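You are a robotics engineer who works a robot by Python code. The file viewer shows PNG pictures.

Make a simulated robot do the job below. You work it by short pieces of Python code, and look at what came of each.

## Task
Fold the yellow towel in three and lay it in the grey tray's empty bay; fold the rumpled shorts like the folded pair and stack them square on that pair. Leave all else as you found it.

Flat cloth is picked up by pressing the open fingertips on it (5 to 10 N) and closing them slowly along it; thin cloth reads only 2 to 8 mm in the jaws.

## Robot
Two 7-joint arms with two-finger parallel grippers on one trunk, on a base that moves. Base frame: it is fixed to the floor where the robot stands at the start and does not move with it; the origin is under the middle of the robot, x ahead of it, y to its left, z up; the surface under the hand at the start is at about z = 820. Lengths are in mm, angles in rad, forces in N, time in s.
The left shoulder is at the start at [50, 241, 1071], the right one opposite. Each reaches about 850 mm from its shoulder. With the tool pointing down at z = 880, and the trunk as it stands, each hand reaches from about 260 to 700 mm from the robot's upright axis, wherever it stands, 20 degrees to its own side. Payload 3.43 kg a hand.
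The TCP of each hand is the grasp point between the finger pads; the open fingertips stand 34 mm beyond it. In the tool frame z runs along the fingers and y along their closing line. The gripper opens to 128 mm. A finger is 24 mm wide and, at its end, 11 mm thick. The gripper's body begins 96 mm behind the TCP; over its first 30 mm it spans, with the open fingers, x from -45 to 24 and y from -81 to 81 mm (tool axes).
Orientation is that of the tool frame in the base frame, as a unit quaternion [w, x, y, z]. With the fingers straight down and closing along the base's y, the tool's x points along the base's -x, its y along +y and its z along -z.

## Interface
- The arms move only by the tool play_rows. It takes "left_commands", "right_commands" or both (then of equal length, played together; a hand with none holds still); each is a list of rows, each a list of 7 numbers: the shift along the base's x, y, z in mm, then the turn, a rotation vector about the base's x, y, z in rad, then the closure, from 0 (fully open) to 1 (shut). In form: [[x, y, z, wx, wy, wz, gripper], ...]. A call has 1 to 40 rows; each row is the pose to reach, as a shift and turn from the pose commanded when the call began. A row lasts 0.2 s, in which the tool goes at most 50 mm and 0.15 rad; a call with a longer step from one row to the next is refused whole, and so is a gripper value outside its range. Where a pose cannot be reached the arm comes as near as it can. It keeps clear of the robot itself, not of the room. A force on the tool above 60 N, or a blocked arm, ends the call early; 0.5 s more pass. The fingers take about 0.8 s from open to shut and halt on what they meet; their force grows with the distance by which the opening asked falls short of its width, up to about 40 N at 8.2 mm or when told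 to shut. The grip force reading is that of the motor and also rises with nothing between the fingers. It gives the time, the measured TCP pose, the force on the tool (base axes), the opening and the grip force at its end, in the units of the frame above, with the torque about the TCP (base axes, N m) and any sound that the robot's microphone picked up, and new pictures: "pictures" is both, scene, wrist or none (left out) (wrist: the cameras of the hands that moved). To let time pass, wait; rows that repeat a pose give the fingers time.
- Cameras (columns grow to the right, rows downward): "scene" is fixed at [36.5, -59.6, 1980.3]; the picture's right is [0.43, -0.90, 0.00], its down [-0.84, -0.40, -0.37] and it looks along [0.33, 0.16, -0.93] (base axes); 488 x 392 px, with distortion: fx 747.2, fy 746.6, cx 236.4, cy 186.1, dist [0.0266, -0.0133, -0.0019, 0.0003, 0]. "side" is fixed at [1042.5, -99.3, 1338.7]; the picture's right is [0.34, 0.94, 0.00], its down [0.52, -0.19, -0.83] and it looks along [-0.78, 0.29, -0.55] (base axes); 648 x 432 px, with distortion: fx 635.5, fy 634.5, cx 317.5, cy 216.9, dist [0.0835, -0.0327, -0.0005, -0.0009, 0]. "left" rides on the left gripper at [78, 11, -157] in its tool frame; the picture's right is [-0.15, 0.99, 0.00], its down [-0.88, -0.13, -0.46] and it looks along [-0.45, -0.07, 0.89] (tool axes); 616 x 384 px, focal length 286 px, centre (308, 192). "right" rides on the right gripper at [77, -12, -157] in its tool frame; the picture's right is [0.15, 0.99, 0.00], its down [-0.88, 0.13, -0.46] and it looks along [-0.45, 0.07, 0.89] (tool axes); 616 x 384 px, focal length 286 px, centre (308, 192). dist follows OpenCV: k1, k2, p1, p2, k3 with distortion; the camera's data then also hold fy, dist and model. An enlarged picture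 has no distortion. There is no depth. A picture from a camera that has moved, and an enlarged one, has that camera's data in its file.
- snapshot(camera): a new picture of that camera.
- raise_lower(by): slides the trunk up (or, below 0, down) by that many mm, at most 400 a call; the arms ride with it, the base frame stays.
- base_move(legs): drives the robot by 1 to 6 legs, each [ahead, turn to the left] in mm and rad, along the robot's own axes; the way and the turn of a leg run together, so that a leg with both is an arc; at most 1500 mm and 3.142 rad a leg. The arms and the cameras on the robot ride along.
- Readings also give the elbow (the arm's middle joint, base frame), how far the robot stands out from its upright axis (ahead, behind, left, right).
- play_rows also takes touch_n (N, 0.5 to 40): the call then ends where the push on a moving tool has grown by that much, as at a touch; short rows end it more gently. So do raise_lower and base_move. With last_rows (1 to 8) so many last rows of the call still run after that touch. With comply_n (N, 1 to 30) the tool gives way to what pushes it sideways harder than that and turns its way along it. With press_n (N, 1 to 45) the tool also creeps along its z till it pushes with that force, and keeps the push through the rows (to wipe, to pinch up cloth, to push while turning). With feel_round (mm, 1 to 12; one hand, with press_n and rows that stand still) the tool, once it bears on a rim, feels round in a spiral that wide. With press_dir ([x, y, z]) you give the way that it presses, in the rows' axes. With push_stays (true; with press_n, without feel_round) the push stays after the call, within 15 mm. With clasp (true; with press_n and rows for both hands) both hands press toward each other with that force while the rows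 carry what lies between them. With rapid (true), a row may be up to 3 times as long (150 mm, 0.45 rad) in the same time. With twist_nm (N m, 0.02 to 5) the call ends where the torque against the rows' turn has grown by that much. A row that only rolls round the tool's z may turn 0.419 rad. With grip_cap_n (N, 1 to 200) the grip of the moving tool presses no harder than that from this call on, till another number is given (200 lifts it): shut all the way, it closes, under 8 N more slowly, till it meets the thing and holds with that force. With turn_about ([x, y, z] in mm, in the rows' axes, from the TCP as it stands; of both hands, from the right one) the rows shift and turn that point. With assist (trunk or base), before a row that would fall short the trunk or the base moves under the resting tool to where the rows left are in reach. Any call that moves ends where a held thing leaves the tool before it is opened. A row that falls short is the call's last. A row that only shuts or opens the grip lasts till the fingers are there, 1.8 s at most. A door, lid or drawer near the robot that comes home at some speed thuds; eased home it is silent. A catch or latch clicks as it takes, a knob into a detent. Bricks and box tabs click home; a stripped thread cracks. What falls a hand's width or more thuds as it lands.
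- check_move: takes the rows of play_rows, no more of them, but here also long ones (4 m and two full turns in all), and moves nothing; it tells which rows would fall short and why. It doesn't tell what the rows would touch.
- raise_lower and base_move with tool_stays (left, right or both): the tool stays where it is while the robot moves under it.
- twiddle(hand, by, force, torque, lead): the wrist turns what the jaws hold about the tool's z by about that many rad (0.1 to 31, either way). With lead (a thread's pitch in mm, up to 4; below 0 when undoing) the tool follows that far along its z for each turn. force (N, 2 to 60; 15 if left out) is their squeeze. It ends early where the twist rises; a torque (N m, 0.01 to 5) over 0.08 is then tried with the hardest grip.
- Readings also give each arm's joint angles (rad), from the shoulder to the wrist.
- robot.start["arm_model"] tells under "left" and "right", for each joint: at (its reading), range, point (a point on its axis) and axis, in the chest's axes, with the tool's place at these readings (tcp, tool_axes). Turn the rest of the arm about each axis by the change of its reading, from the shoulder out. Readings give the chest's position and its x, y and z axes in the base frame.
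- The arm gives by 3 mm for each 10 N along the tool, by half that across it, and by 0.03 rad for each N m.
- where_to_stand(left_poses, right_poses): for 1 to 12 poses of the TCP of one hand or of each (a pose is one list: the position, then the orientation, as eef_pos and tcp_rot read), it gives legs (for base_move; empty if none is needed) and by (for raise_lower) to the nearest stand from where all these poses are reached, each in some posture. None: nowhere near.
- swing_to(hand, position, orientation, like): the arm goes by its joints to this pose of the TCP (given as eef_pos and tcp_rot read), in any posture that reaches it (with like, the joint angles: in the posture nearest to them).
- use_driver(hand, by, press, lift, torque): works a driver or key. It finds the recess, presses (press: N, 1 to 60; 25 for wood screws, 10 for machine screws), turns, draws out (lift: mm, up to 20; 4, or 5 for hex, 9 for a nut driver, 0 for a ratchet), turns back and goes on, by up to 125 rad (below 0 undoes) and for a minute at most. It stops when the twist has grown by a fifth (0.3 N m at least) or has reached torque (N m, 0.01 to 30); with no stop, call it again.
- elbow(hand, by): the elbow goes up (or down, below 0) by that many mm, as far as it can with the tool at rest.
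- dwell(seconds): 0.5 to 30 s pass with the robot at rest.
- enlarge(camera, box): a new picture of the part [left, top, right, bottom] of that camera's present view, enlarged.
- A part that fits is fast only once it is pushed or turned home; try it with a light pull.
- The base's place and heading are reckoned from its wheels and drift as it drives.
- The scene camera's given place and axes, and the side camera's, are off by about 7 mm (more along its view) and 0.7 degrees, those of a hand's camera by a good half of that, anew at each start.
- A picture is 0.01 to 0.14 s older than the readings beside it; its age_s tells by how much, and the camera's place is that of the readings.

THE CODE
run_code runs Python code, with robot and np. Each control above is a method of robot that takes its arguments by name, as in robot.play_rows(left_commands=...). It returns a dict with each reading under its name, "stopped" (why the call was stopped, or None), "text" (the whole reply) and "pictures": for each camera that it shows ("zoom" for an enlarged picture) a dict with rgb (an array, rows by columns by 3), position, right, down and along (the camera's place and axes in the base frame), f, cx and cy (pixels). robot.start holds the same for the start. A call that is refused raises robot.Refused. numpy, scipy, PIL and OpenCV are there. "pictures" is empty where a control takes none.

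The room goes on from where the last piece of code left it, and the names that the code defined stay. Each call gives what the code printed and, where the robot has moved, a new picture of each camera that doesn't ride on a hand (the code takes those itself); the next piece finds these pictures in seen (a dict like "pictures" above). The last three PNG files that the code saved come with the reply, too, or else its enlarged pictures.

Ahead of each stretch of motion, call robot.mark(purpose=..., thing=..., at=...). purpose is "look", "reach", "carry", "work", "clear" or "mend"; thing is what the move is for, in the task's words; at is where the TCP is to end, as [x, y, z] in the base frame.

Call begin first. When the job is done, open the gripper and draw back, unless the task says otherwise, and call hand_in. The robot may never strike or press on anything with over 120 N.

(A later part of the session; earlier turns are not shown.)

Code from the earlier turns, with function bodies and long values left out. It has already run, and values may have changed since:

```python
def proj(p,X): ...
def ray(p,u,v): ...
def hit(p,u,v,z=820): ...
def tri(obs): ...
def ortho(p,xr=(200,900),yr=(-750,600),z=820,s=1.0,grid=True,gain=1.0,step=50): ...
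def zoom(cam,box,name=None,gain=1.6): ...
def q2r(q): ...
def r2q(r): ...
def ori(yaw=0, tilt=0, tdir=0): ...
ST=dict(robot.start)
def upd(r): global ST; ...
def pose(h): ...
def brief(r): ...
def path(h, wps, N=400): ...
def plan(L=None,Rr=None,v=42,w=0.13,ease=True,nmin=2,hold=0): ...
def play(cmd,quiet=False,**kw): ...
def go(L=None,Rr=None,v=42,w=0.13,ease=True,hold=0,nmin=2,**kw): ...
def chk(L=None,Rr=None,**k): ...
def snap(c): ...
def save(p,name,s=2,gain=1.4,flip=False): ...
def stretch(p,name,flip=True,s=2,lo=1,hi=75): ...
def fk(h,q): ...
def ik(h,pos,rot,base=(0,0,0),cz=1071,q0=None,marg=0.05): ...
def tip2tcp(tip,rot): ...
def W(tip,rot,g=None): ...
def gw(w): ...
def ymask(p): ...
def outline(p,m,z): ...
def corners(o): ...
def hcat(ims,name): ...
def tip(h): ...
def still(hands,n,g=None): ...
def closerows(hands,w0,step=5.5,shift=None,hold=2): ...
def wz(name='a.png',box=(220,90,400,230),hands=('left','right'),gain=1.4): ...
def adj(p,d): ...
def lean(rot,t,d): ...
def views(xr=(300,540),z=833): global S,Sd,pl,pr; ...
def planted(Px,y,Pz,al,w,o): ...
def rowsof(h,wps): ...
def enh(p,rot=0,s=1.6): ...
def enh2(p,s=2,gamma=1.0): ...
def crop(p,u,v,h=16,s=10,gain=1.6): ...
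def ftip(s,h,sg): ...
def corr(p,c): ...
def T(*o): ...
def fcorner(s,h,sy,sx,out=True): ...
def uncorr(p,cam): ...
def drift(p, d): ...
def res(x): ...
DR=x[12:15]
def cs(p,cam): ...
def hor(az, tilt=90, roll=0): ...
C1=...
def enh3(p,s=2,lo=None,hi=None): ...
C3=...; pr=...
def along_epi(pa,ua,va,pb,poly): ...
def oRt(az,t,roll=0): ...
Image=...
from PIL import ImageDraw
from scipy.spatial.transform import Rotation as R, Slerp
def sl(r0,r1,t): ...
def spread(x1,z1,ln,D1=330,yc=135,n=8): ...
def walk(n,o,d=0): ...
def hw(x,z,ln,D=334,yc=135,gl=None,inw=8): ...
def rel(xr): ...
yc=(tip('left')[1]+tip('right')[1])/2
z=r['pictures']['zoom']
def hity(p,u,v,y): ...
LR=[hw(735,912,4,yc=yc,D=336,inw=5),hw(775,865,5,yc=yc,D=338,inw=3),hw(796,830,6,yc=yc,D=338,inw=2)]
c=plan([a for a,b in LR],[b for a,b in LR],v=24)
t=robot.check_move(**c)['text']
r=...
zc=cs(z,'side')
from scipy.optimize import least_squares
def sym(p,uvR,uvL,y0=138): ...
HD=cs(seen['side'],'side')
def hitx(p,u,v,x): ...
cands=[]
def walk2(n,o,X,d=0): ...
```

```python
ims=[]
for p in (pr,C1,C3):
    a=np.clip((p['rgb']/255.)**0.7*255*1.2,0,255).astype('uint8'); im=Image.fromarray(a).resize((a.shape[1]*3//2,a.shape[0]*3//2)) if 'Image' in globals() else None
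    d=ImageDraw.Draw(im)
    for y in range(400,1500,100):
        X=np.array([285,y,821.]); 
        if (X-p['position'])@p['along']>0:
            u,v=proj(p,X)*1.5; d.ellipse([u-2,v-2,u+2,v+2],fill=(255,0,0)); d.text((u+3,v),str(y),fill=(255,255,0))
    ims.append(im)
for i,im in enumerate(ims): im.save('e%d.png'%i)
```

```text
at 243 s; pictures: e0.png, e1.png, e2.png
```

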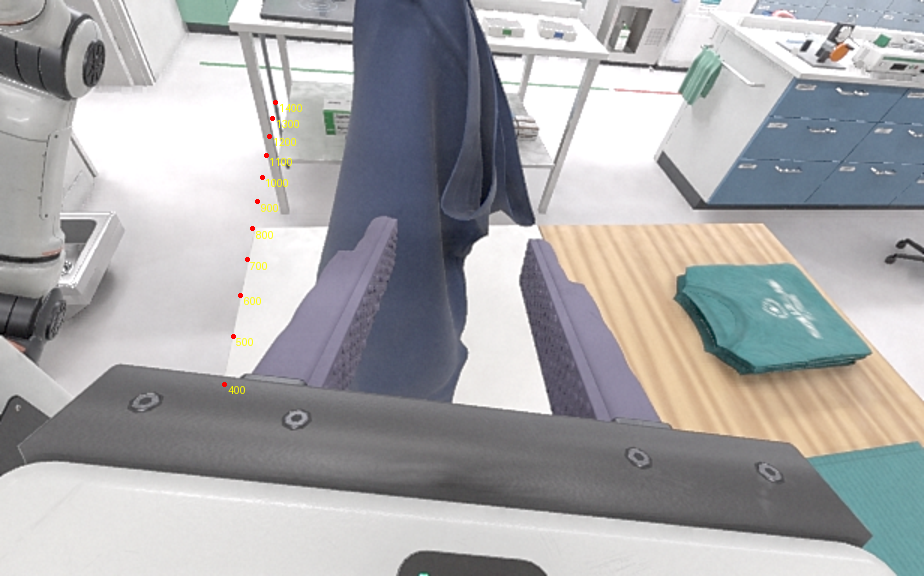

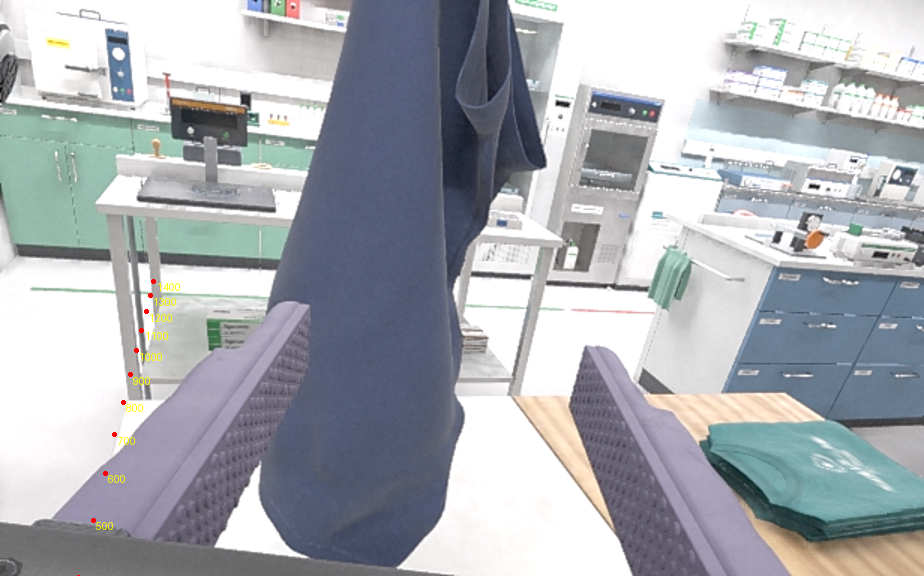

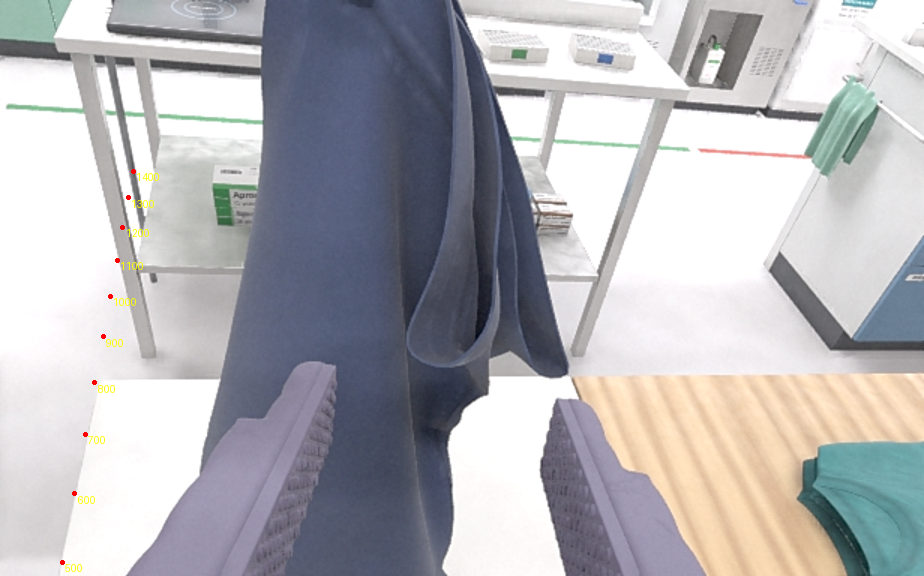

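```python
def basenow():
    b=ST['base'] if 'base' in ST else None
    return np.array(b,float)
print(basenow())
def tocur(b,tp,rot):
    c0=basenow(); Rz=R.from_euler('z',c0[2]-np.radians(b[2]))
    q=Rz.apply(np.array(tp,float)-[b[0],b[1],0])+[c0[0],c0[1],0]
    return q,Rz*rot
def longrows(h,wps):
    p0,r0=pose(h); rows=[]
    for tp,rot in wps:
        rows.append(list(map(float,tip2tcp(np.array(tp),rot)-p0))+list(map(float,(rot*r0.inv()).as_rotvec()))+[0.7])
    return rows
def test(seq,show=400):
    L=[tocur(b,*l) for b,l,r_ in seq]; Rr=[tocur(b,*r_) for b,l,r_ in seq]
    try: t=robot.check_move(left_commands=longrows('left',L),right_commands=longrows('right',Rr))['text']
    except robot.Refused as e: t='REF '+str(e)
    return t[:show]
b0=(133.4,138.9,-0.3)
def arc(a,p0,p1,h):
    p0=np.array(p0,float);p1=np.array(p1,float); s=(1-np.cos(np.radians(a)))/2
    q=p0+(p1-p0)*s; q[2]+=h*np.sin(np.radians(a)); return q
RW0,RW1=(775,308,824),(775,-35,832); LH0,LH1=(378,402,824),(378,-112,832)
def foldseq(S1,S2,lnE=20,leanL=0,ry=20,am=60):
    seq=[(b0,((740,305,930),ori(90)),((740,-30,930),ori(-90))),
         (b0,((600,260,930),ori(125)),((720,-10,930),ori(-60))),
         (S1,(np.add(LH0,[0,0,90]),ori(188)),(np.add(RW0,[0,0,90]),ori(0,8,0))),
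         (S1,(LH0,ori(188)),(RW0,ori(0,5,0)))]
    for a,S in [(30,S1),(am,S1),(am,S2),(90,S2),(120,S2),(150,S2),(180,S2)]:
        f=a/180
        seq.append((S,(arc(a,LH0,LH1,235),lean(ori(188-16*f),leanL*f,90)),(arc(a,RW0,RW1,155),lean(ori(0,min(lnE,5+a*0.5),0),ry*f,90))))
    return seq
for S1,S2 in [((95,127,34),(95,127,0)),((95,127,34),(95,127,-10)),((95,127,34),(95,127,-20)),((83,110,50),(70,100,-5)),((100,60,38),(100,60,0))]:
  for leanL in (0,-25):
    print(S1,S2,leanL,test(foldseq(S1,S2,lnE=25,leanL=leanL),330)); print()
```

```text
nan
Traceback (most recent call last):
  File "code89", line 36, in <module>
    print(S1,S2,leanL,test(foldseq(S1,S2,lnE=25,leanL=leanL),330)); print()
                      ~~~~^^^^^^^^^^^^^^^^^^^^^^^^^^^^^^^^^^^^^^^
  File "code89", line 16, in test
    L=[tocur(b,*l) for b,l,r_ in seq]; Rr=[tocur(b,*r_) for b,l,r_ in seq]
       ~~~~~^^^^^^
  File "code89", line 7, in tocur
    c0=basenow(); Rz=R.from_euler('z',c0[2]-np.radians(b[2]))
                                      ~~^^^
IndexError: too many indices for array: array is 0-dimensional, but 1 were indexed
at 243 s; pictures: none, as the robot has not moved
```

```python
print([k for k in ST.keys()])
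k=[k for k in ST.keys() if 'base' in k]; print({i:ST[i] for i in k})
```

```text
['stopped', 'text', 'time_s', 'left_eef_pos', 'left_tcp_rot', 'left_ft_force', 'left_wrist_torque', 'left_grip_width', 'left_grasp_force', 'left_joint angles', 'left_elbow', 'right_eef_pos', 'right_tcp_rot', 'right_ft_force', 'right_wrist_torque', 'right_grip_width', 'right_grasp_force', 'right_joint angles', 'right_elbow', 'trunk travel left (down, up)', 'robot x, y, heading', 'stands out', 'chest position', 'chest axes', 'pictures', 'arm_model', "right joints allow a turn about the tool's z of", "left joints allow a turn about the tool's z of", 'left_mean force', 'right_mean force']
{}
at 243 s; pictures: none, as the robot has not moved
```

```python
def basenow(): return np.array(ST['robot x, y, heading'],float)
print(basenow(),ST["right joints allow a turn about the tool's z of"],ST["left joints allow a turn about the tool's z of"])
for S1,S2 in [((95,127,34),(95,127,0)),((95,127,34),(95,127,-10)),((95,127,34),(95,127,-20)),((83,110,50),(70,100,-5)),((100,60,38),(100,60,0))]:
  for leanL in (0,-25):
    print(S1,S2,leanL,test(foldseq(S1,S2,lnE=25,leanL=leanL),330)); print()
```

```text
[ 1.334e+02  1.389e+02 -6.000e-03] [4.189, -1.745] [1.745, -4.189]
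(95, 127, 34) (95, 127, 0) 0 left hand would fall short: row 10, 11 (row 10: the arm would meet the robot's body; short by 53.0 mm and 0.017 rad; no clear posture reaches the last pose from here; it does with the tool turned by [-0.524, 0.07, 0.0] rad about the base axes; with assist the robot looks for a place from which the rows are in reach)

(95, 127, 34) (95, 127, 0) -25 every row is in reach

(95, 127, 34) (95, 127, -10) 0 left hand would fall short: row 11 (row 11: the arm would meet the robot's body; short by 51.0 mm and 0.017 rad; no clear posture reaches the last pose from here; it does with the tool turned by [-0.175, -0.192, 0.0] rad about the base axes; with assist the robot looks for a place from which the rows are in reach)
right hand wou

(95, 127, 34) (95, 127, -10) -25 right hand would fall short: row 7, 8 (row 7: the arm would meet the robot's body; short by 74.0 mm and 0.122 rad; another posture of the arm reaches the last pose; with assist the robot looks for a place from which the rows are in reach)

(95, 127, 34) (95, 127, -20) 0 left hand would fall short: row 7, 10, 11 (row 7: joint 4 at its end (1 is at the shoulder); short by 49.0 mm and 0.157 rad; another posture of the arm reaches the last pose; with assist the robot looks for a place from which the rows are in reach)
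right hand would fall short: row 7, 8, 9, 11 (row 7: the arm would meet the robot

(95, 127, 34) (95, 127, -20) -25 left hand would fall short: row 7, 8 (row 7: joint 4 at its end (1 is at the shoulder); short by 76.0 mm and 0.262 rad; another posture of the arm reaches the last pose; with assist the robot looks for a place from which the rows are in reach)
right hand would fall short: row 7, 8, 9 (row 7: the arm would meet the robot's body; 

(83, 110, 50) (70, 100, -5) 0 left hand would fall short: row 11 (row 11: the arm would meet the robot's body; short by 41.0 mm and 0.017 rad; no clear posture reaches the last pose from here; it does with the tool turned by [-0.192, -0.175, 0.0] rad about the base axes; with assist the robot looks for a place from which the rows are in reach)
right hand wou

(83, 110, 50) (70, 100, -5) -25 right hand would fall short: row 7, 8 (row 7: the arm would meet the robot's body; short by 78.0 mm and 0.105 rad; another posture of the arm reaches the last pose; with assist the robot looks for a place from which the rows are in reach)

(100, 60, 38) (100, 60, 0) 0 left hand would fall short: row 11 (row 11: the arm would meet the robot's body; short by 20.0 mm and 0.0 rad; no clear posture reaches the last pose from here; it does with the tool turned by [-0.209, -0.157, 0.0] rad about the base axes; with assist the robot looks for a place from which the rows are in reach)
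right hand would

(100, 60, 38) (100, 60, 0) -25 right hand would fall short: row 4, 7, 8 (row 4: joint 4 at its end (1 is at the shoulder); short by 22.0 mm and 0.017 rad; another posture of the arm reaches the last pose; with assist the robot looks for a place from which the rows are in reach)
at 243 s; pictures: scene, side
```

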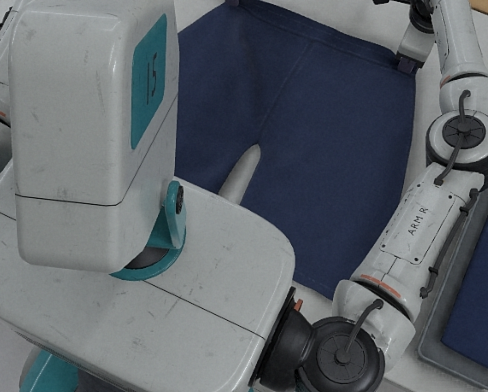

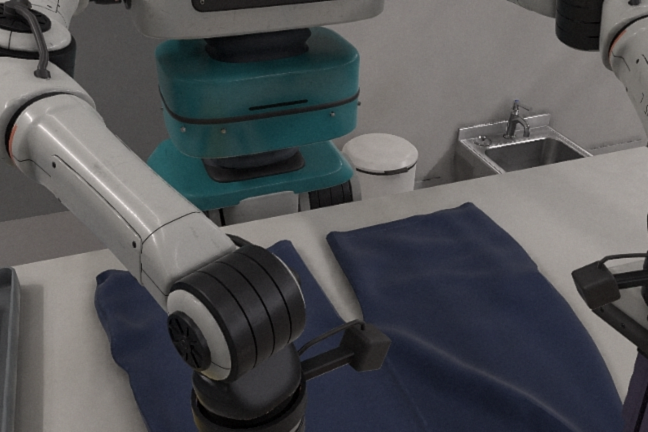

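```python
def foldseq2(S1,S2,lnE=25,leanL=0,ry=20,am=60,yawL=188,yawR=0):
    seq=[(b0,((740,305,930),ori(90)),((740,-30,930),ori(-90))),
         (b0,((600,260,930),ori(125)),((720,-10,930),ori(-60))),
         (S1,(np.add(LH0,[0,0,90]),ori(yawL)),(np.add(RW0,[0,0,90]),ori(yawR,8,0))),
         (S1,(LH0,ori(yawL)),(RW0,ori(yawR,5,0)))]
    Sm=tuple((np.array(S1)+np.array(S2))/2)
    for a,S in [(am/2,S1),(am,S1),(am,Sm),(am,S2),(am+(180-am)/3,S2),(am+(180-am)*2/3,S2),(180,S2)]:
        f=a/180
        seq.append((S,(arc(a,LH0,LH1,235),lean(ori(yawL-16*f,10*np.sin(np.radians(a)),0),leanL*f,90)),(arc(a,RW0,RW1,155),lean(ori(yawR,min(lnE,5+a*0.5),0),ry*f,90))))
    return seq
import re
def short(t): 
    return 'OK' if t.startswith('every') else ' '.join(m[0][0]+':'+m[1]+'('+m[2][:22]+' '+m[3]+')' for m in re.findall(r'(left|right) hand would fall short: row ([\d, ]+) \(row \d+: ([^;]*); short by ([\d.]+)',t))
S1=(95,127,34)
for S2 in [(60,120,-5),(60,120,-12),(40,118,-8),(40,118,-16),(75,123,-15),(20,116,-10)]:
  for am in (75,90):
    print(S2,am,short(test(foldseq2(S1,S2,lnE=35,leanL=0,am=am),2000)))
```

```text
(60, 120, -5) 75 l:11(the arm would meet the 105.0)
(60, 120, -5) 90 l:11(the arm would meet the 119.0)
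(60, 120, -12) 75 r:8, 9(the arm would meet the 58.0)
(60, 120, -12) 90 r:8(the arm would meet the 10.0)
(40, 118, -8) 75 l:11(the arm would meet the 35.0) r:8, 9(the arm would meet the 45.0)
(40, 118, -8) 90 l:11(the arm would meet the 30.0)
(40, 118, -16) 75 l:10, 11(the arm would meet the 85.0) r:8, 9, 10, 11(the arm would meet the 120.0)
(40, 118, -16) 90 l:10, 11(the arm would meet the 104.0) r:8, 9, 11(the arm would meet the 70.0)
(75, 123, -15) 75 r:8, 9(the arm would meet the 66.0)
(75, 123, -15) 90 r:8(the arm would meet the 17.0)
(20, 116, -10) 75 l:10, 11(the arm would meet the 25.0) r:8, 9, 11(the arm would meet the 89.0)
(20, 116, -10) 90 l:10, 11(the arm would meet the 57.0) r:8, 9, 11(the arm would meet the 45.0)
at 243 s; pictures: scene, side
```

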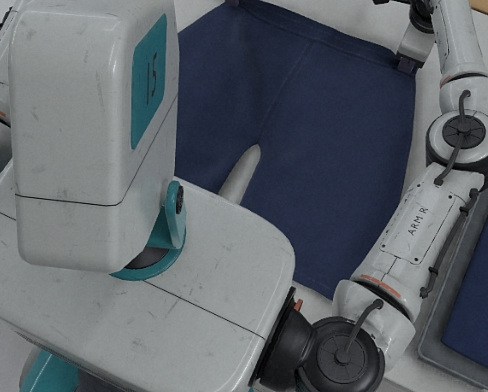

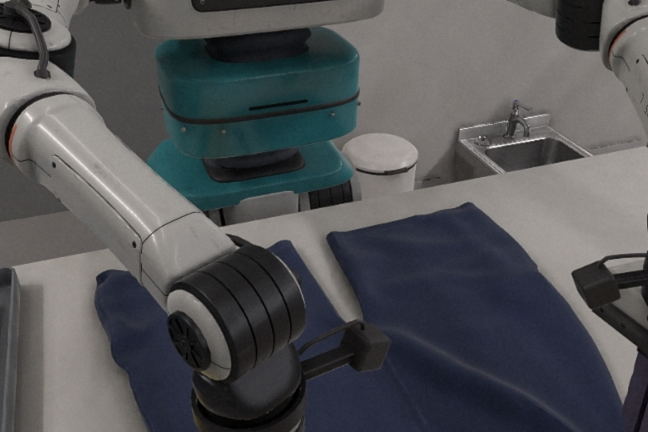

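```python
S1=(95,127,34)
tl,rl=pose('left'); tr,rr=pose('right')
tL=tip('left'); tR=tip('right')
g=gw(36)
qL,oL=tocur(S1,(385,395,950),ori(188)); qR,oR=tocur(S1,(765,295,950),ori(0,10,0))
print(qL,qR)
c0={'left_commands':[[0,0,1,0,0,0,gw(20)],[2,0,2,0,0,0,g],[4,0,4,0,0,0,g]],'right_commands':[[0,0,1,0,0,0,gw(20)],[2,0,2,0,0,0,g],[4,0,4,0,0,0,g]]}
c=plan([W(tL+[6,0,5],rl,g),W(tL+[4,0,55],rl,g),W((tL+qL)/2+[20,0,50],sl(rl,oL,.5),gw(40)),W(qL,oL,gw(40))],
       [W(tR+[6,0,5],rr,g),W(tR+[4,0,55],rr,g),W((tR+qR)/2+[0,0,30],sl(rr,oR,.5),gw(40)),W(qR,oR,gw(40))],v=36)
c={k:c0[k]+c[k] for k in c0}
for k in c:
    for row in c[k][3:]: row[6]=min(row[6],g)
    c[k]=[row for i,row in enumerate(c[k])]
print(np.round(c['left_commands'],2))
print(robot.check_move(**c)['text'][:400])
```

```text
[524.03766367 196.57335364 950.        ] [ 781.37561511 -100.3730704   950.        ]
[[ 0.0000e+00  0.0000e+00  1.0000e+00  0.0000e+00  0.0000e+00  0.0000e+00
   8.4000e-01]
 [ 2.0000e+00  0.0000e+00  2.0000e+00  0.0000e+00  0.0000e+00  0.0000e+00
   7.2000e-01]
 [ 4.0000e+00  0.0000e+00  4.0000e+00  0.0000e+00  0.0000e+00  0.0000e+00
   7.2000e-01]
 [ 2.3700e+00  0.0000e+00  4.6000e-01  0.0000e+00  0.0000e+00  0.0000e+00
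   7.2000e-01]
 [ 5.9900e+00  0.0000e+00  5.9900e+00  0.0000e+00  0.0000e+00  0.0000e+00
   7.2000e-01]
 [ 4.6700e+00  0.0000e+00  4.5870e+01  0.0000e+00  0.0000e+00  0.0000e+00
   7.2000e-01]
 [-2.9500e+00 -2.9200e+00  6.8840e+01 -0.0000e+00  1.0000e-02  9.0000e-02
   7.1000e-01]
 [-2.6950e+01 -1.4770e+01  8.5440e+01 -1.0000e-02  2.0000e-02  2.2000e-01
   7.1000e-01]
 [-6.0730e+01 -3.1520e+01  9.8200e+01 -1.0000e-02  3.0000e-02  3.6000e-01
   7.0000e-01]
 [-9.6730e+01 -4.8560e+01  1.0664e+02 -1.0000e-02  5.0000e-02  4.9000e-01
   6.9000e-01]
 [-1.2878e+02 -6.2130e+01  1.1082e+02 -2.0000e-02  6.0000e-02  6.2000e-01
   6.9000e-01]
 [-1.6118e+02 -7.4710e+01  1.1385e+02 -2.0000e-02  7.0000e-02  7.4000e-01
   6.9000e-01]
 [-1.9520e+02 -8.7100e+01  1.1622e+02 -2.0000e-02  8.0000e-02  8.6000e-01
   6.9000e-01]
 [-2.3076e+02 -9.9270e+01  1.1775e+02 -3.0000e-02  1.0000e-01  9.9000e-01
   6.9000e-01]
 [-2.5838e+02 -1.0826e+02  1.1826e+02 -3.0000e-02  1.1000e-01  1.0800e+00
   6.9000e-01]
 [-2.6776e+02 -1.1123e+02  1.1830e+02 -3.0000e-02  1.1000e-01  1.1100e+00
   6.9000e-01]]
every row is in reach
at 243 s; pictures: scene, side
```

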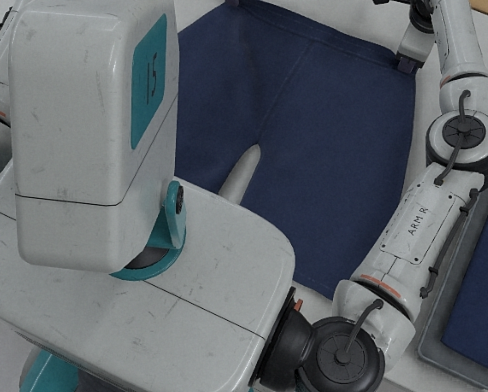

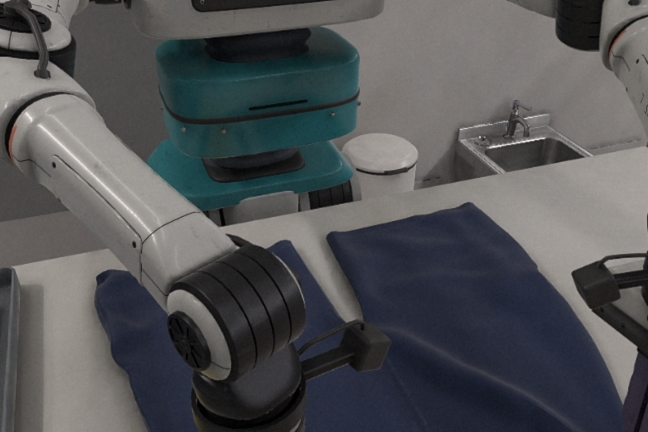

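```python
np.set_printoptions(suppress=True)
for k in c:
    c[k][3]=[5,0,5,0,0,0,g]
    for row in c[k][6:]: row[6]=gw(44)
robot.mark(purpose='clear',thing='shorts (let go of the waist corners)',at=list(map(float,tip2tcp(qL,oL))))
r=play(c,pictures='wrist')
Fl,Fr=r['pictures']['left'],r['pictures']['right']
hcat([enh3(Fl,1.5),enh3(Fr,1.5)],'h.png')
```

```text
t 246.3 stopped None
  left [523.6, 196.9, 983.1] [0.0, 0.974, -0.226, 0.002] F [-1.6, 1.2, 0.6] w 44.1 g 0.1 el [454.0, 480.0, 1294.0]
  right [776.8, -96.6, 980.9] [0.083, 0.297, 0.951, -0.026] F [0.3, -0.2, 0.4] w 44.1 g 0.0 el [474.0, -206.0, 1228.0]
  base [133.5, 139.0, -0.006] chest [137.3, 137.5, 1170.1] out [680.0, 280.0, 410.0, 410.0]
at 246 s; pictures: scene, side, h.png
```

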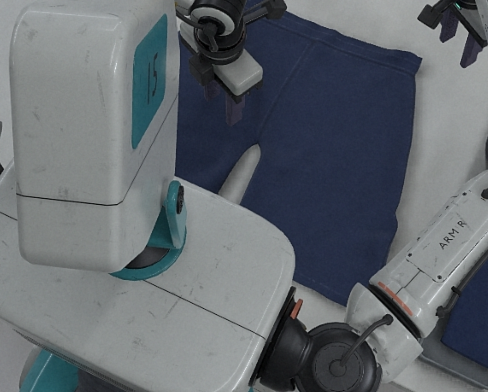

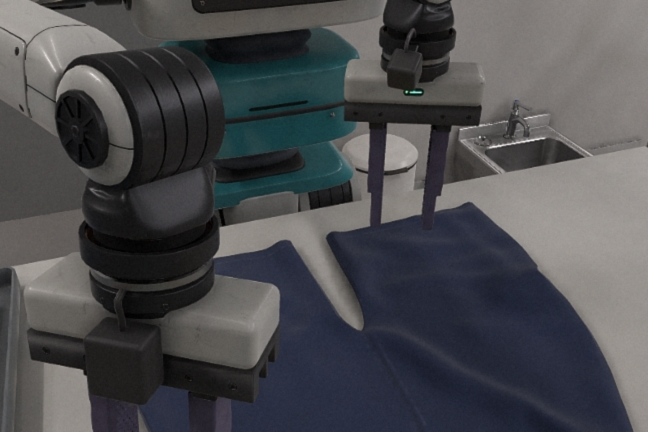

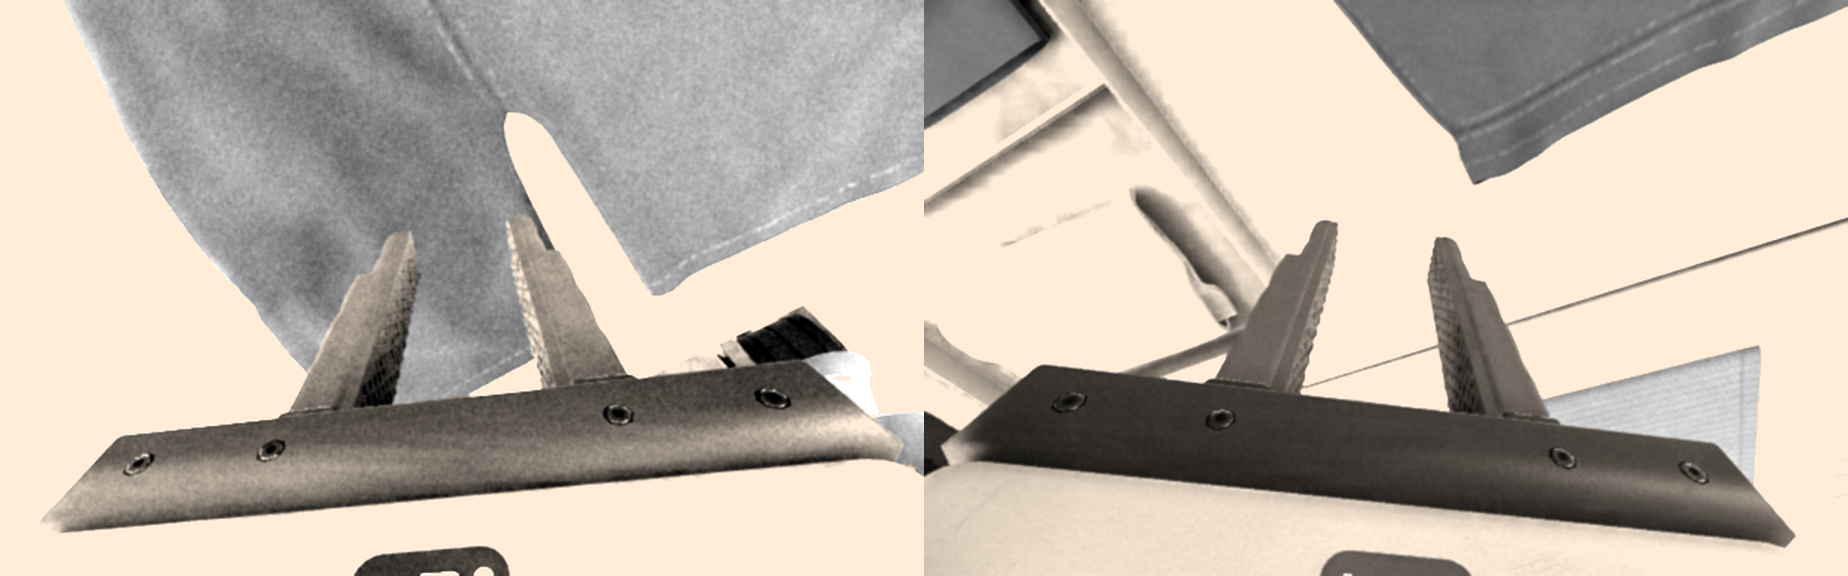

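```python
F0S=cs(seen['scene'],'scene'); F0D=cs(seen['side'],'side')
print('A corner',hit(Fr,(1474-924)/1.5,184/1.5,825).round(),hit(F0S,423,58,825).round())
print('crotch',hit(Fl,508/1.5,112/1.5,825).round(),hit(F0S,258,144,825).round(),hit(F0D,362,331,825).round())
print('R inner hem',hit(Fl,653/1.5,295/1.5,825).round(),hit(F0D,290,240,825).round())
robot.mark(purpose='reach',thing='shorts (left side seam)',at=[385,395,984])
r=robot.base_move(legs=[[-41,0.60]]); upd(r); brief(r)
print(tip('left'),tip('right'))
Gl,Gr=snap('left'),snap('right')
hcat([enh3(Gl,1.5),enh3(Gr,1.5)],'h.png')
```

```text
A corner [824. -54. 825.] [823. -54. 825.]
crotch [548. 142. 825.] [543. 143. 825.] [550. 144. 825.]
R inner hem [359. 117. 825.] [352. 123. 825.]
t 252.3 stopped stopped in leg 1: the robot was blocked (the scanner: something stands in the base's way); the commanded pose is now the measured one
  left [423.2, 358.4, 982.8] [0.0, 1.0, 0.007, 0.0] F [-1.4, -0.8, -1.5] w 44.1 g 0.1 el [233.0, 579.0, 1294.0]
  right [781.1, 210.6, 981.0] [0.087, 0.068, 0.994, -0.006] F [0.3, -1.4, -0.9] w 44.1 g 0.0 el [561.0, -25.0, 1228.0]
  base [105.4, 129.6, 0.46] chest [105.3, 130.3, 1170.1] out [680.0, 280.0, 410.0, 410.0]
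[423.2 358.4 948.8] [786.95120943 209.79237402 947.51700299]
at 252 s; pictures: scene, side, h.png
```

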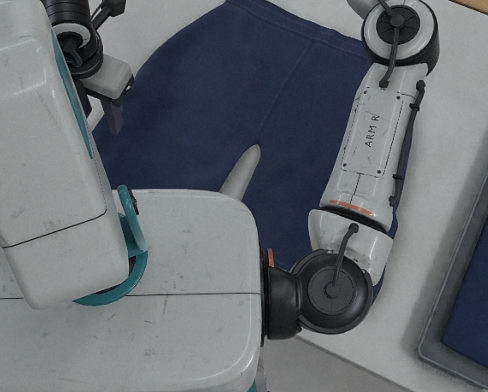

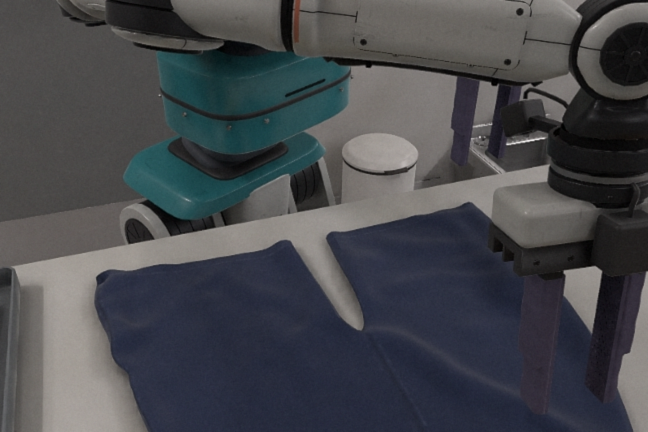

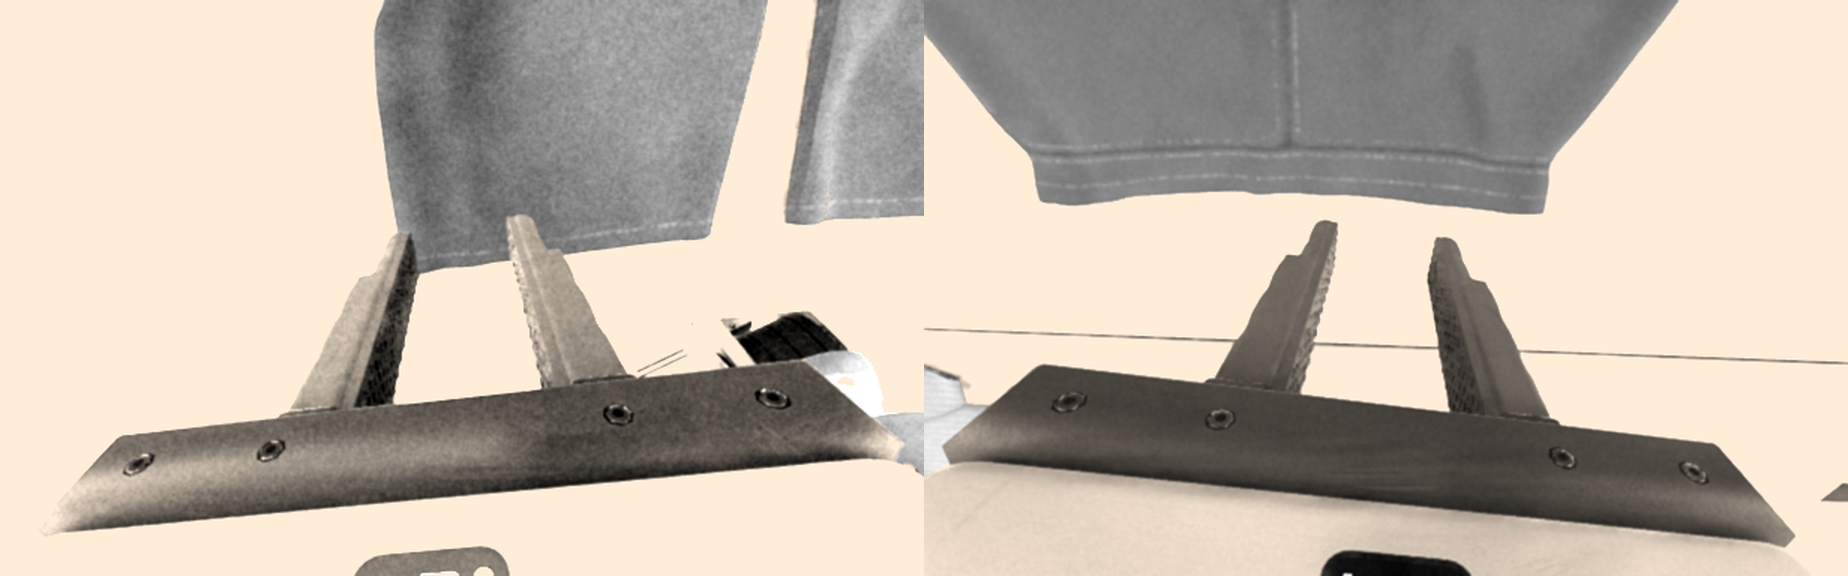

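```python
print(r['text'][:600])
zc=825
for n,uv in dict(A=(1040,202),Aband=(1030,152),B=(1543,213),Bband=(1550,162),mid=(1283,193),Lseam=(1678,0),Rseam=(924,35)).items():
    print(n,hit(Gr,(uv[0]-924)/1.5,uv[1]/1.5,zc).round())
for n,uv in dict(Lin=(709,237),Rin=(787,222),Lhem=(420,272),Lseam1=(397,230),Lseam2=(380,120),Lseam3=(374,45)).items():
    print(n,hit(Gl,uv[0]/1.5,uv[1]/1.5,zc).round())
GS=cs(seen['scene'],'scene'); GD=cs(seen['side'],'side')
for n,uv in dict(Lin=(328,234),Rin=(289,240),Lout=(470,202),Rout=(97,276),Rout2=(106,270),crotch=(362,331),Rs1=(97,310),Rs2=(112,358),Rs3=(128,375),Rs4=(148,430),Ls1=(520,245),Ls2=(600,350)).items(): print('side',n,hit(GD,*uv,zc).round())
print(DR)
im=ortho(GD,(280,700),(-220,500),z=825,s=1.5,gain=2.2); 
(im if hasattr(im,'save') else Image.fromarray(im)).save('o1.png')
im=ortho(GS,(280,900),(-220,500),z=825,s=1.5,gain=2.0); 
(im if hasattr(im,'save') else Image.fromarray(im)).save('o2.png')
```

```text
time_s: 252.3
left_eef_pos: [423.2, 358.4, 982.8]
left_tcp_rot: [0.0, 1.0, 0.007, 0.0]
left_ft_force: [-1.4, -0.8, -1.5]
left_wrist_torque: [0.13, -0.21, 0.11]
left_grip_width: 44.1
left_grasp_force: 0.1
left_joint angles: [2.03, 0.396, -1.918, 1.913, -1.213, 1.295, 0.939]
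left_elbow: [233.0, 579.0, 1294.0]
right_eef_pos: [781.1, 210.6, 981.0]
right_tcp_rot: [0.087, 0.068, 0.994, -0.006]
right_ft_force: [0.3, -1.4, -0.9]
right_wrist_torque: [0.21, 0.02, 0.29]
right_grip_width: 44.1
right_grasp_force: 0.0
right_joint angles: [1.791, 0.394, -1.883, 0.967, -1.435, 1.429, -1.995]
right_elbow: [561
A [825. -61. 825.]
Aband [786. -49. 825.]
B [826. 326. 825.]
Bband [786. 322. 825.]
mid [814. 129. 825.]
Lseam [691. 372. 825.]
Rseam [713. -80. 825.]
Lin [359. 174. 825.]
Rin [363. 117. 825.]
Lhem [359. 402. 825.]
Lseam1 [397. 413. 825.]
Lseam2 [476. 409. 825.]
Lseam3 [521. 403. 825.]
side Lin [357. 177. 825.]
side Rin [351. 121. 825.]
side Lout [353. 409. 825.]
side Rout [ 341. -132.  825.]
side Rout2 [ 332. -120.  825.]
side crotch [550. 144. 825.]
side Rs1 [ 407. -137.  825.]
side Rs2 [ 492. -128.  825.]
side Rs3 [ 523. -114.  825.]
side Rs4 [ 601. -104.  825.]
side Ls1 [471. 415. 825.]
side Ls2 [666. 380. 825.]
[-8.97921257 -0.95313982  0.0006594 ]
at 252 s; pictures: o1.png, o2.png
```

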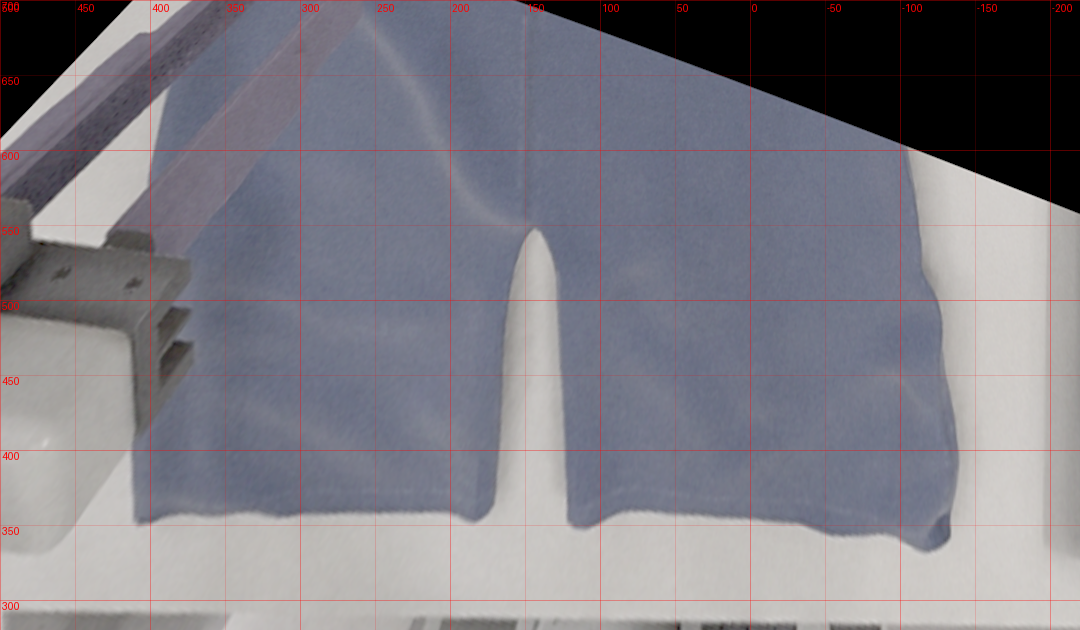

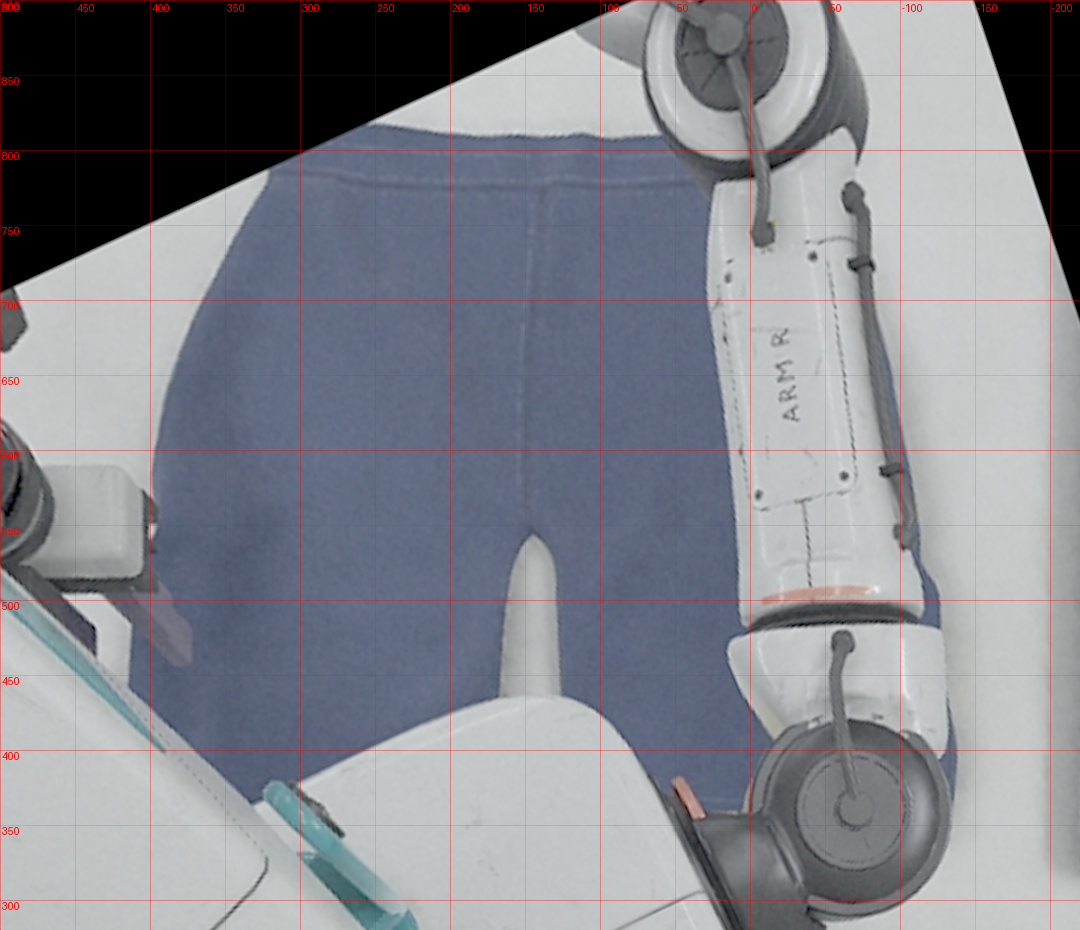

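```python
r=robot.enlarge(camera='side',box=[70,240,190,340]); z1=r['pictures']['zoom']
r=robot.enlarge(camera='left',box=[220,90,380,210]); z2=r['pictures']['zoom']
r=robot.enlarge(camera='right',box=[350,70,470,170]); z3=r['pictures']['zoom']
enh3(z1,1.5).save('z1.png'); hcat([enh3(z2,1.5),enh3(z3,1.5)],'z2.png')
print(ST["right joints allow a turn about the tool's z of"],ST["left joints allow a turn about the tool's z of"])
b1=(105.4,129.6,26.36)
def arc2(a,p0,p1,h,e=1.12):
    p0=np.array(p0,float);p1=np.array(p1,float); cs_=np.cos(np.radians(a)); s=(1-np.sign(cs_)*abs(cs_)**e)/2
    q=p0+(p1-p0)*s; q[2]+=h*abs(np.sin(np.radians(a)))**e; return q
def foldori(a,lnR0=20,lnRE=22,lnLE=-20,yawRE=25):
    f=a/180
    oL=lean(ori(270-180*f),lnLE*f**1.5,90)
    tv=np.array([lnRE*min(1,a/70),lnR0+(12-lnR0)*f])
    oR=lean(ori(-90+(yawRE+90)*f),np.linalg.norm(tv),np.degrees(np.arctan2(tv[1],tv[0])))
    return oL,oR
def foldseq3(S2,am=75,**k):
    oL,oR=foldori(0,**k)
    seq=[(b1,((400,385,900),ori(225)),((795,270,900),lean(ori(-50),15,50))),
         (b1,((379,401,824),oL),((802,314,828),oR))]
    Sm=tuple((np.array(b1)+np.array(S2))/2)
    for a,S in [(am/3,b1),(am*2/3,b1),(am,b1),(am,Sm),(am,S2),(am+(180-am)/4,S2),(am+(180-am)*2/4,S2),(am+(180-am)*3/4,S2),(180,S2)]:
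        oL,oR=foldori(a,**k)
        seq.append((S,(arc2(a,(398,401,824),(398,-116,836),228),oL),(arc2(a,(783,314,828),(783,-40,836),165),oR)))
    return seq
for S2 in [(105.4,129.6,0),(105.4,129.6,-5),(90,126,-5)]:
  for am in (70,85):
    for k in (dict(),dict(lnR0=25,lnLE=-10,yawRE=15)):
      print(S2,am,k,short(test(foldseq3(S2,am=am,**k),2000)))
```

```text
[5.061, -0.873] [4.014, -2.618]
(105.4, 129.6, 0) 70 {} r:2(joint 4 at its end (1  15.0)
(105.4, 129.6, 0) 70 {'lnR0': 25, 'lnLE': -10, 'yawRE': 15} l:10, 11(the arm would meet the 25.0)
(105.4, 129.6, 0) 85 {} r:2(joint 4 at its end (1  15.0)
(105.4, 129.6, 0) 85 {'lnR0': 25, 'lnLE': -10, 'yawRE': 15} l:10, 11(the arm would meet the 40.0)
(105.4, 129.6, -5) 70 {} r:2(joint 4 at its end (1  15.0)
(105.4, 129.6, -5) 70 {'lnR0': 25, 'lnLE': -10, 'yawRE': 15} l:11(the arm would meet the 17.0)
(105.4, 129.6, -5) 85 {} r:2(joint 4 at its end (1  15.0)
(105.4, 129.6, -5) 85 {'lnR0': 25, 'lnLE': -10, 'yawRE': 15} l:11(the arm would meet the 24.0)
(90, 126, -5) 70 {} r:2, 7, 11(joint 4 at its end (1  15.0)
(90, 126, -5) 70 {'lnR0': 25, 'lnLE': -10, 'yawRE': 15} OK
(90, 126, -5) 85 {} r:2, 11(joint 4 at its end (1  15.0)
(90, 126, -5) 85 {'lnR0': 25, 'lnLE': -10, 'yawRE': 15} OK
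at 252 s; pictures: scene, side, z1.png, z2.png
```

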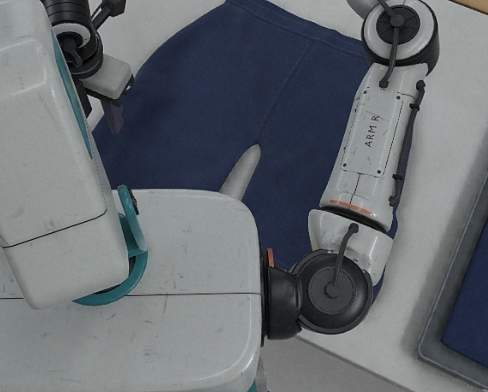

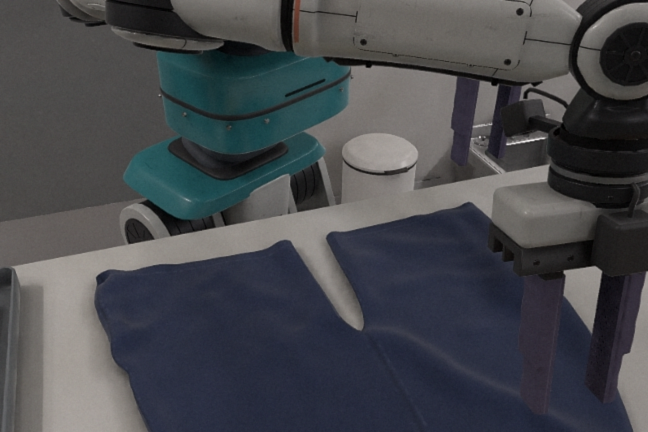

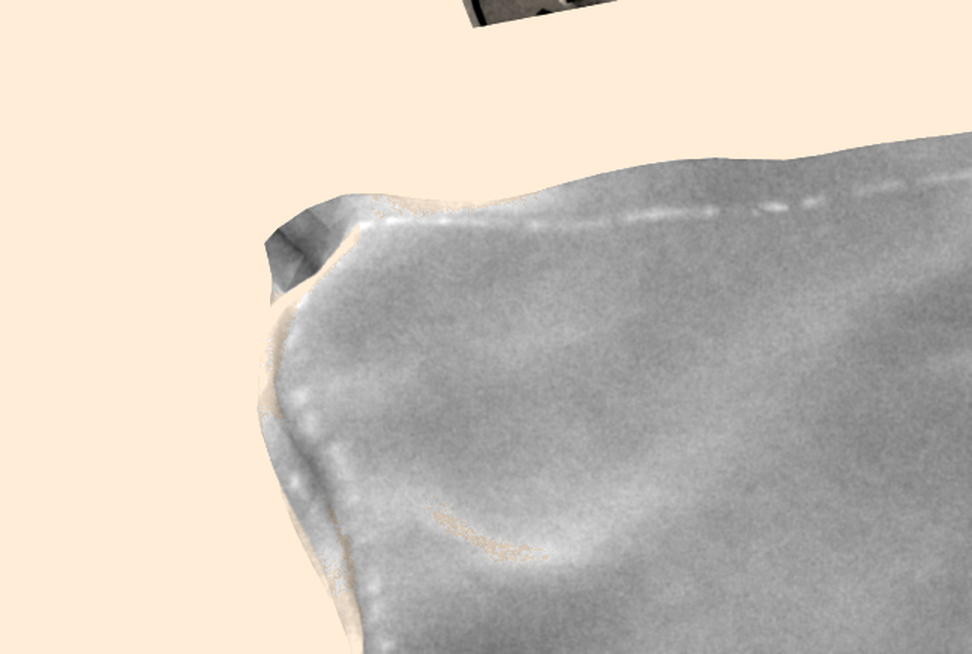

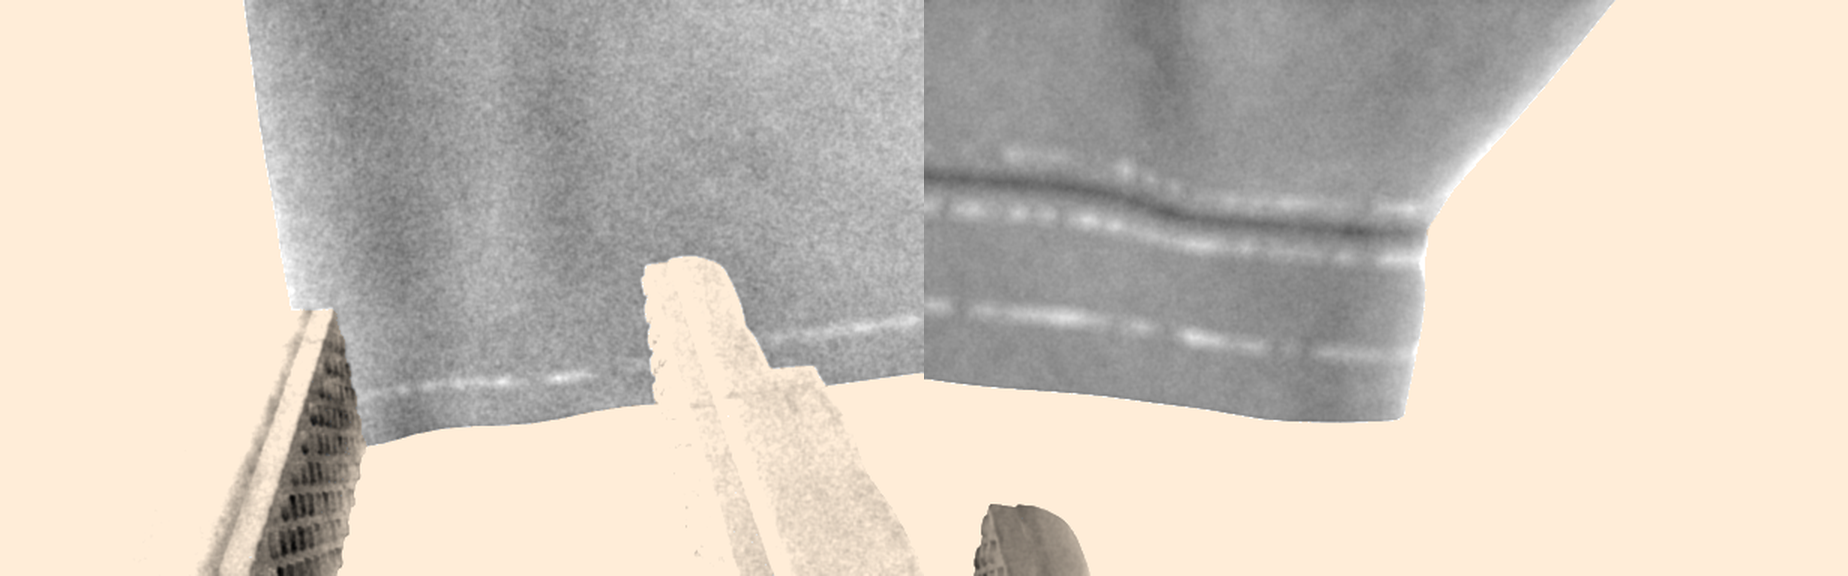

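```python
oL0=ori(270); oR0=lean(ori(-90),28,90)
c=plan([W((398,385,915),ori(225),gw(44)),W((383,400,852),oL0,gw(44))],[W((793,270,915),lean(ori(-50),18,62),gw(44)),W((798,315,857),oR0,gw(44))],v=35,w=0.14)
t=robot.check_move(**c)['text']; print(len(c['left_commands']),t[:400])
if t.startswith('every'):
    robot.mark(purpose='reach',thing='shorts (left hem corner and left waist corner)',at=[383,400,858])
    r=play(c,pictures='wrist')
    Il,Ir=r['pictures']['left'],r['pictures']['right']
    enh3(Il,2).save('l.png'); enh3(Ir,2).save('r.png')
```

```text
13 every row is in reach
t 255.4 stopped None
  left [382.9, 400.3, 886.0] [0.001, 0.708, 0.706, -0.002] F [-1.6, -0.4, 0.1] w 44.1 g 0.1 el [221.0, 595.0, 1285.0]
  right [798.2, 298.8, 886.4] [-0.171, 0.686, 0.687, 0.172] F [-1.2, 0.5, -0.5] w 44.1 g 0.2 el [558.0, 12.0, 1136.0]
  base [105.4, 129.6, 0.46] chest [105.3, 130.2, 1169.6] out [740.0, 280.0, 430.0, 360.0]
at 255 s; pictures: scene, side, l.png, r.png
```

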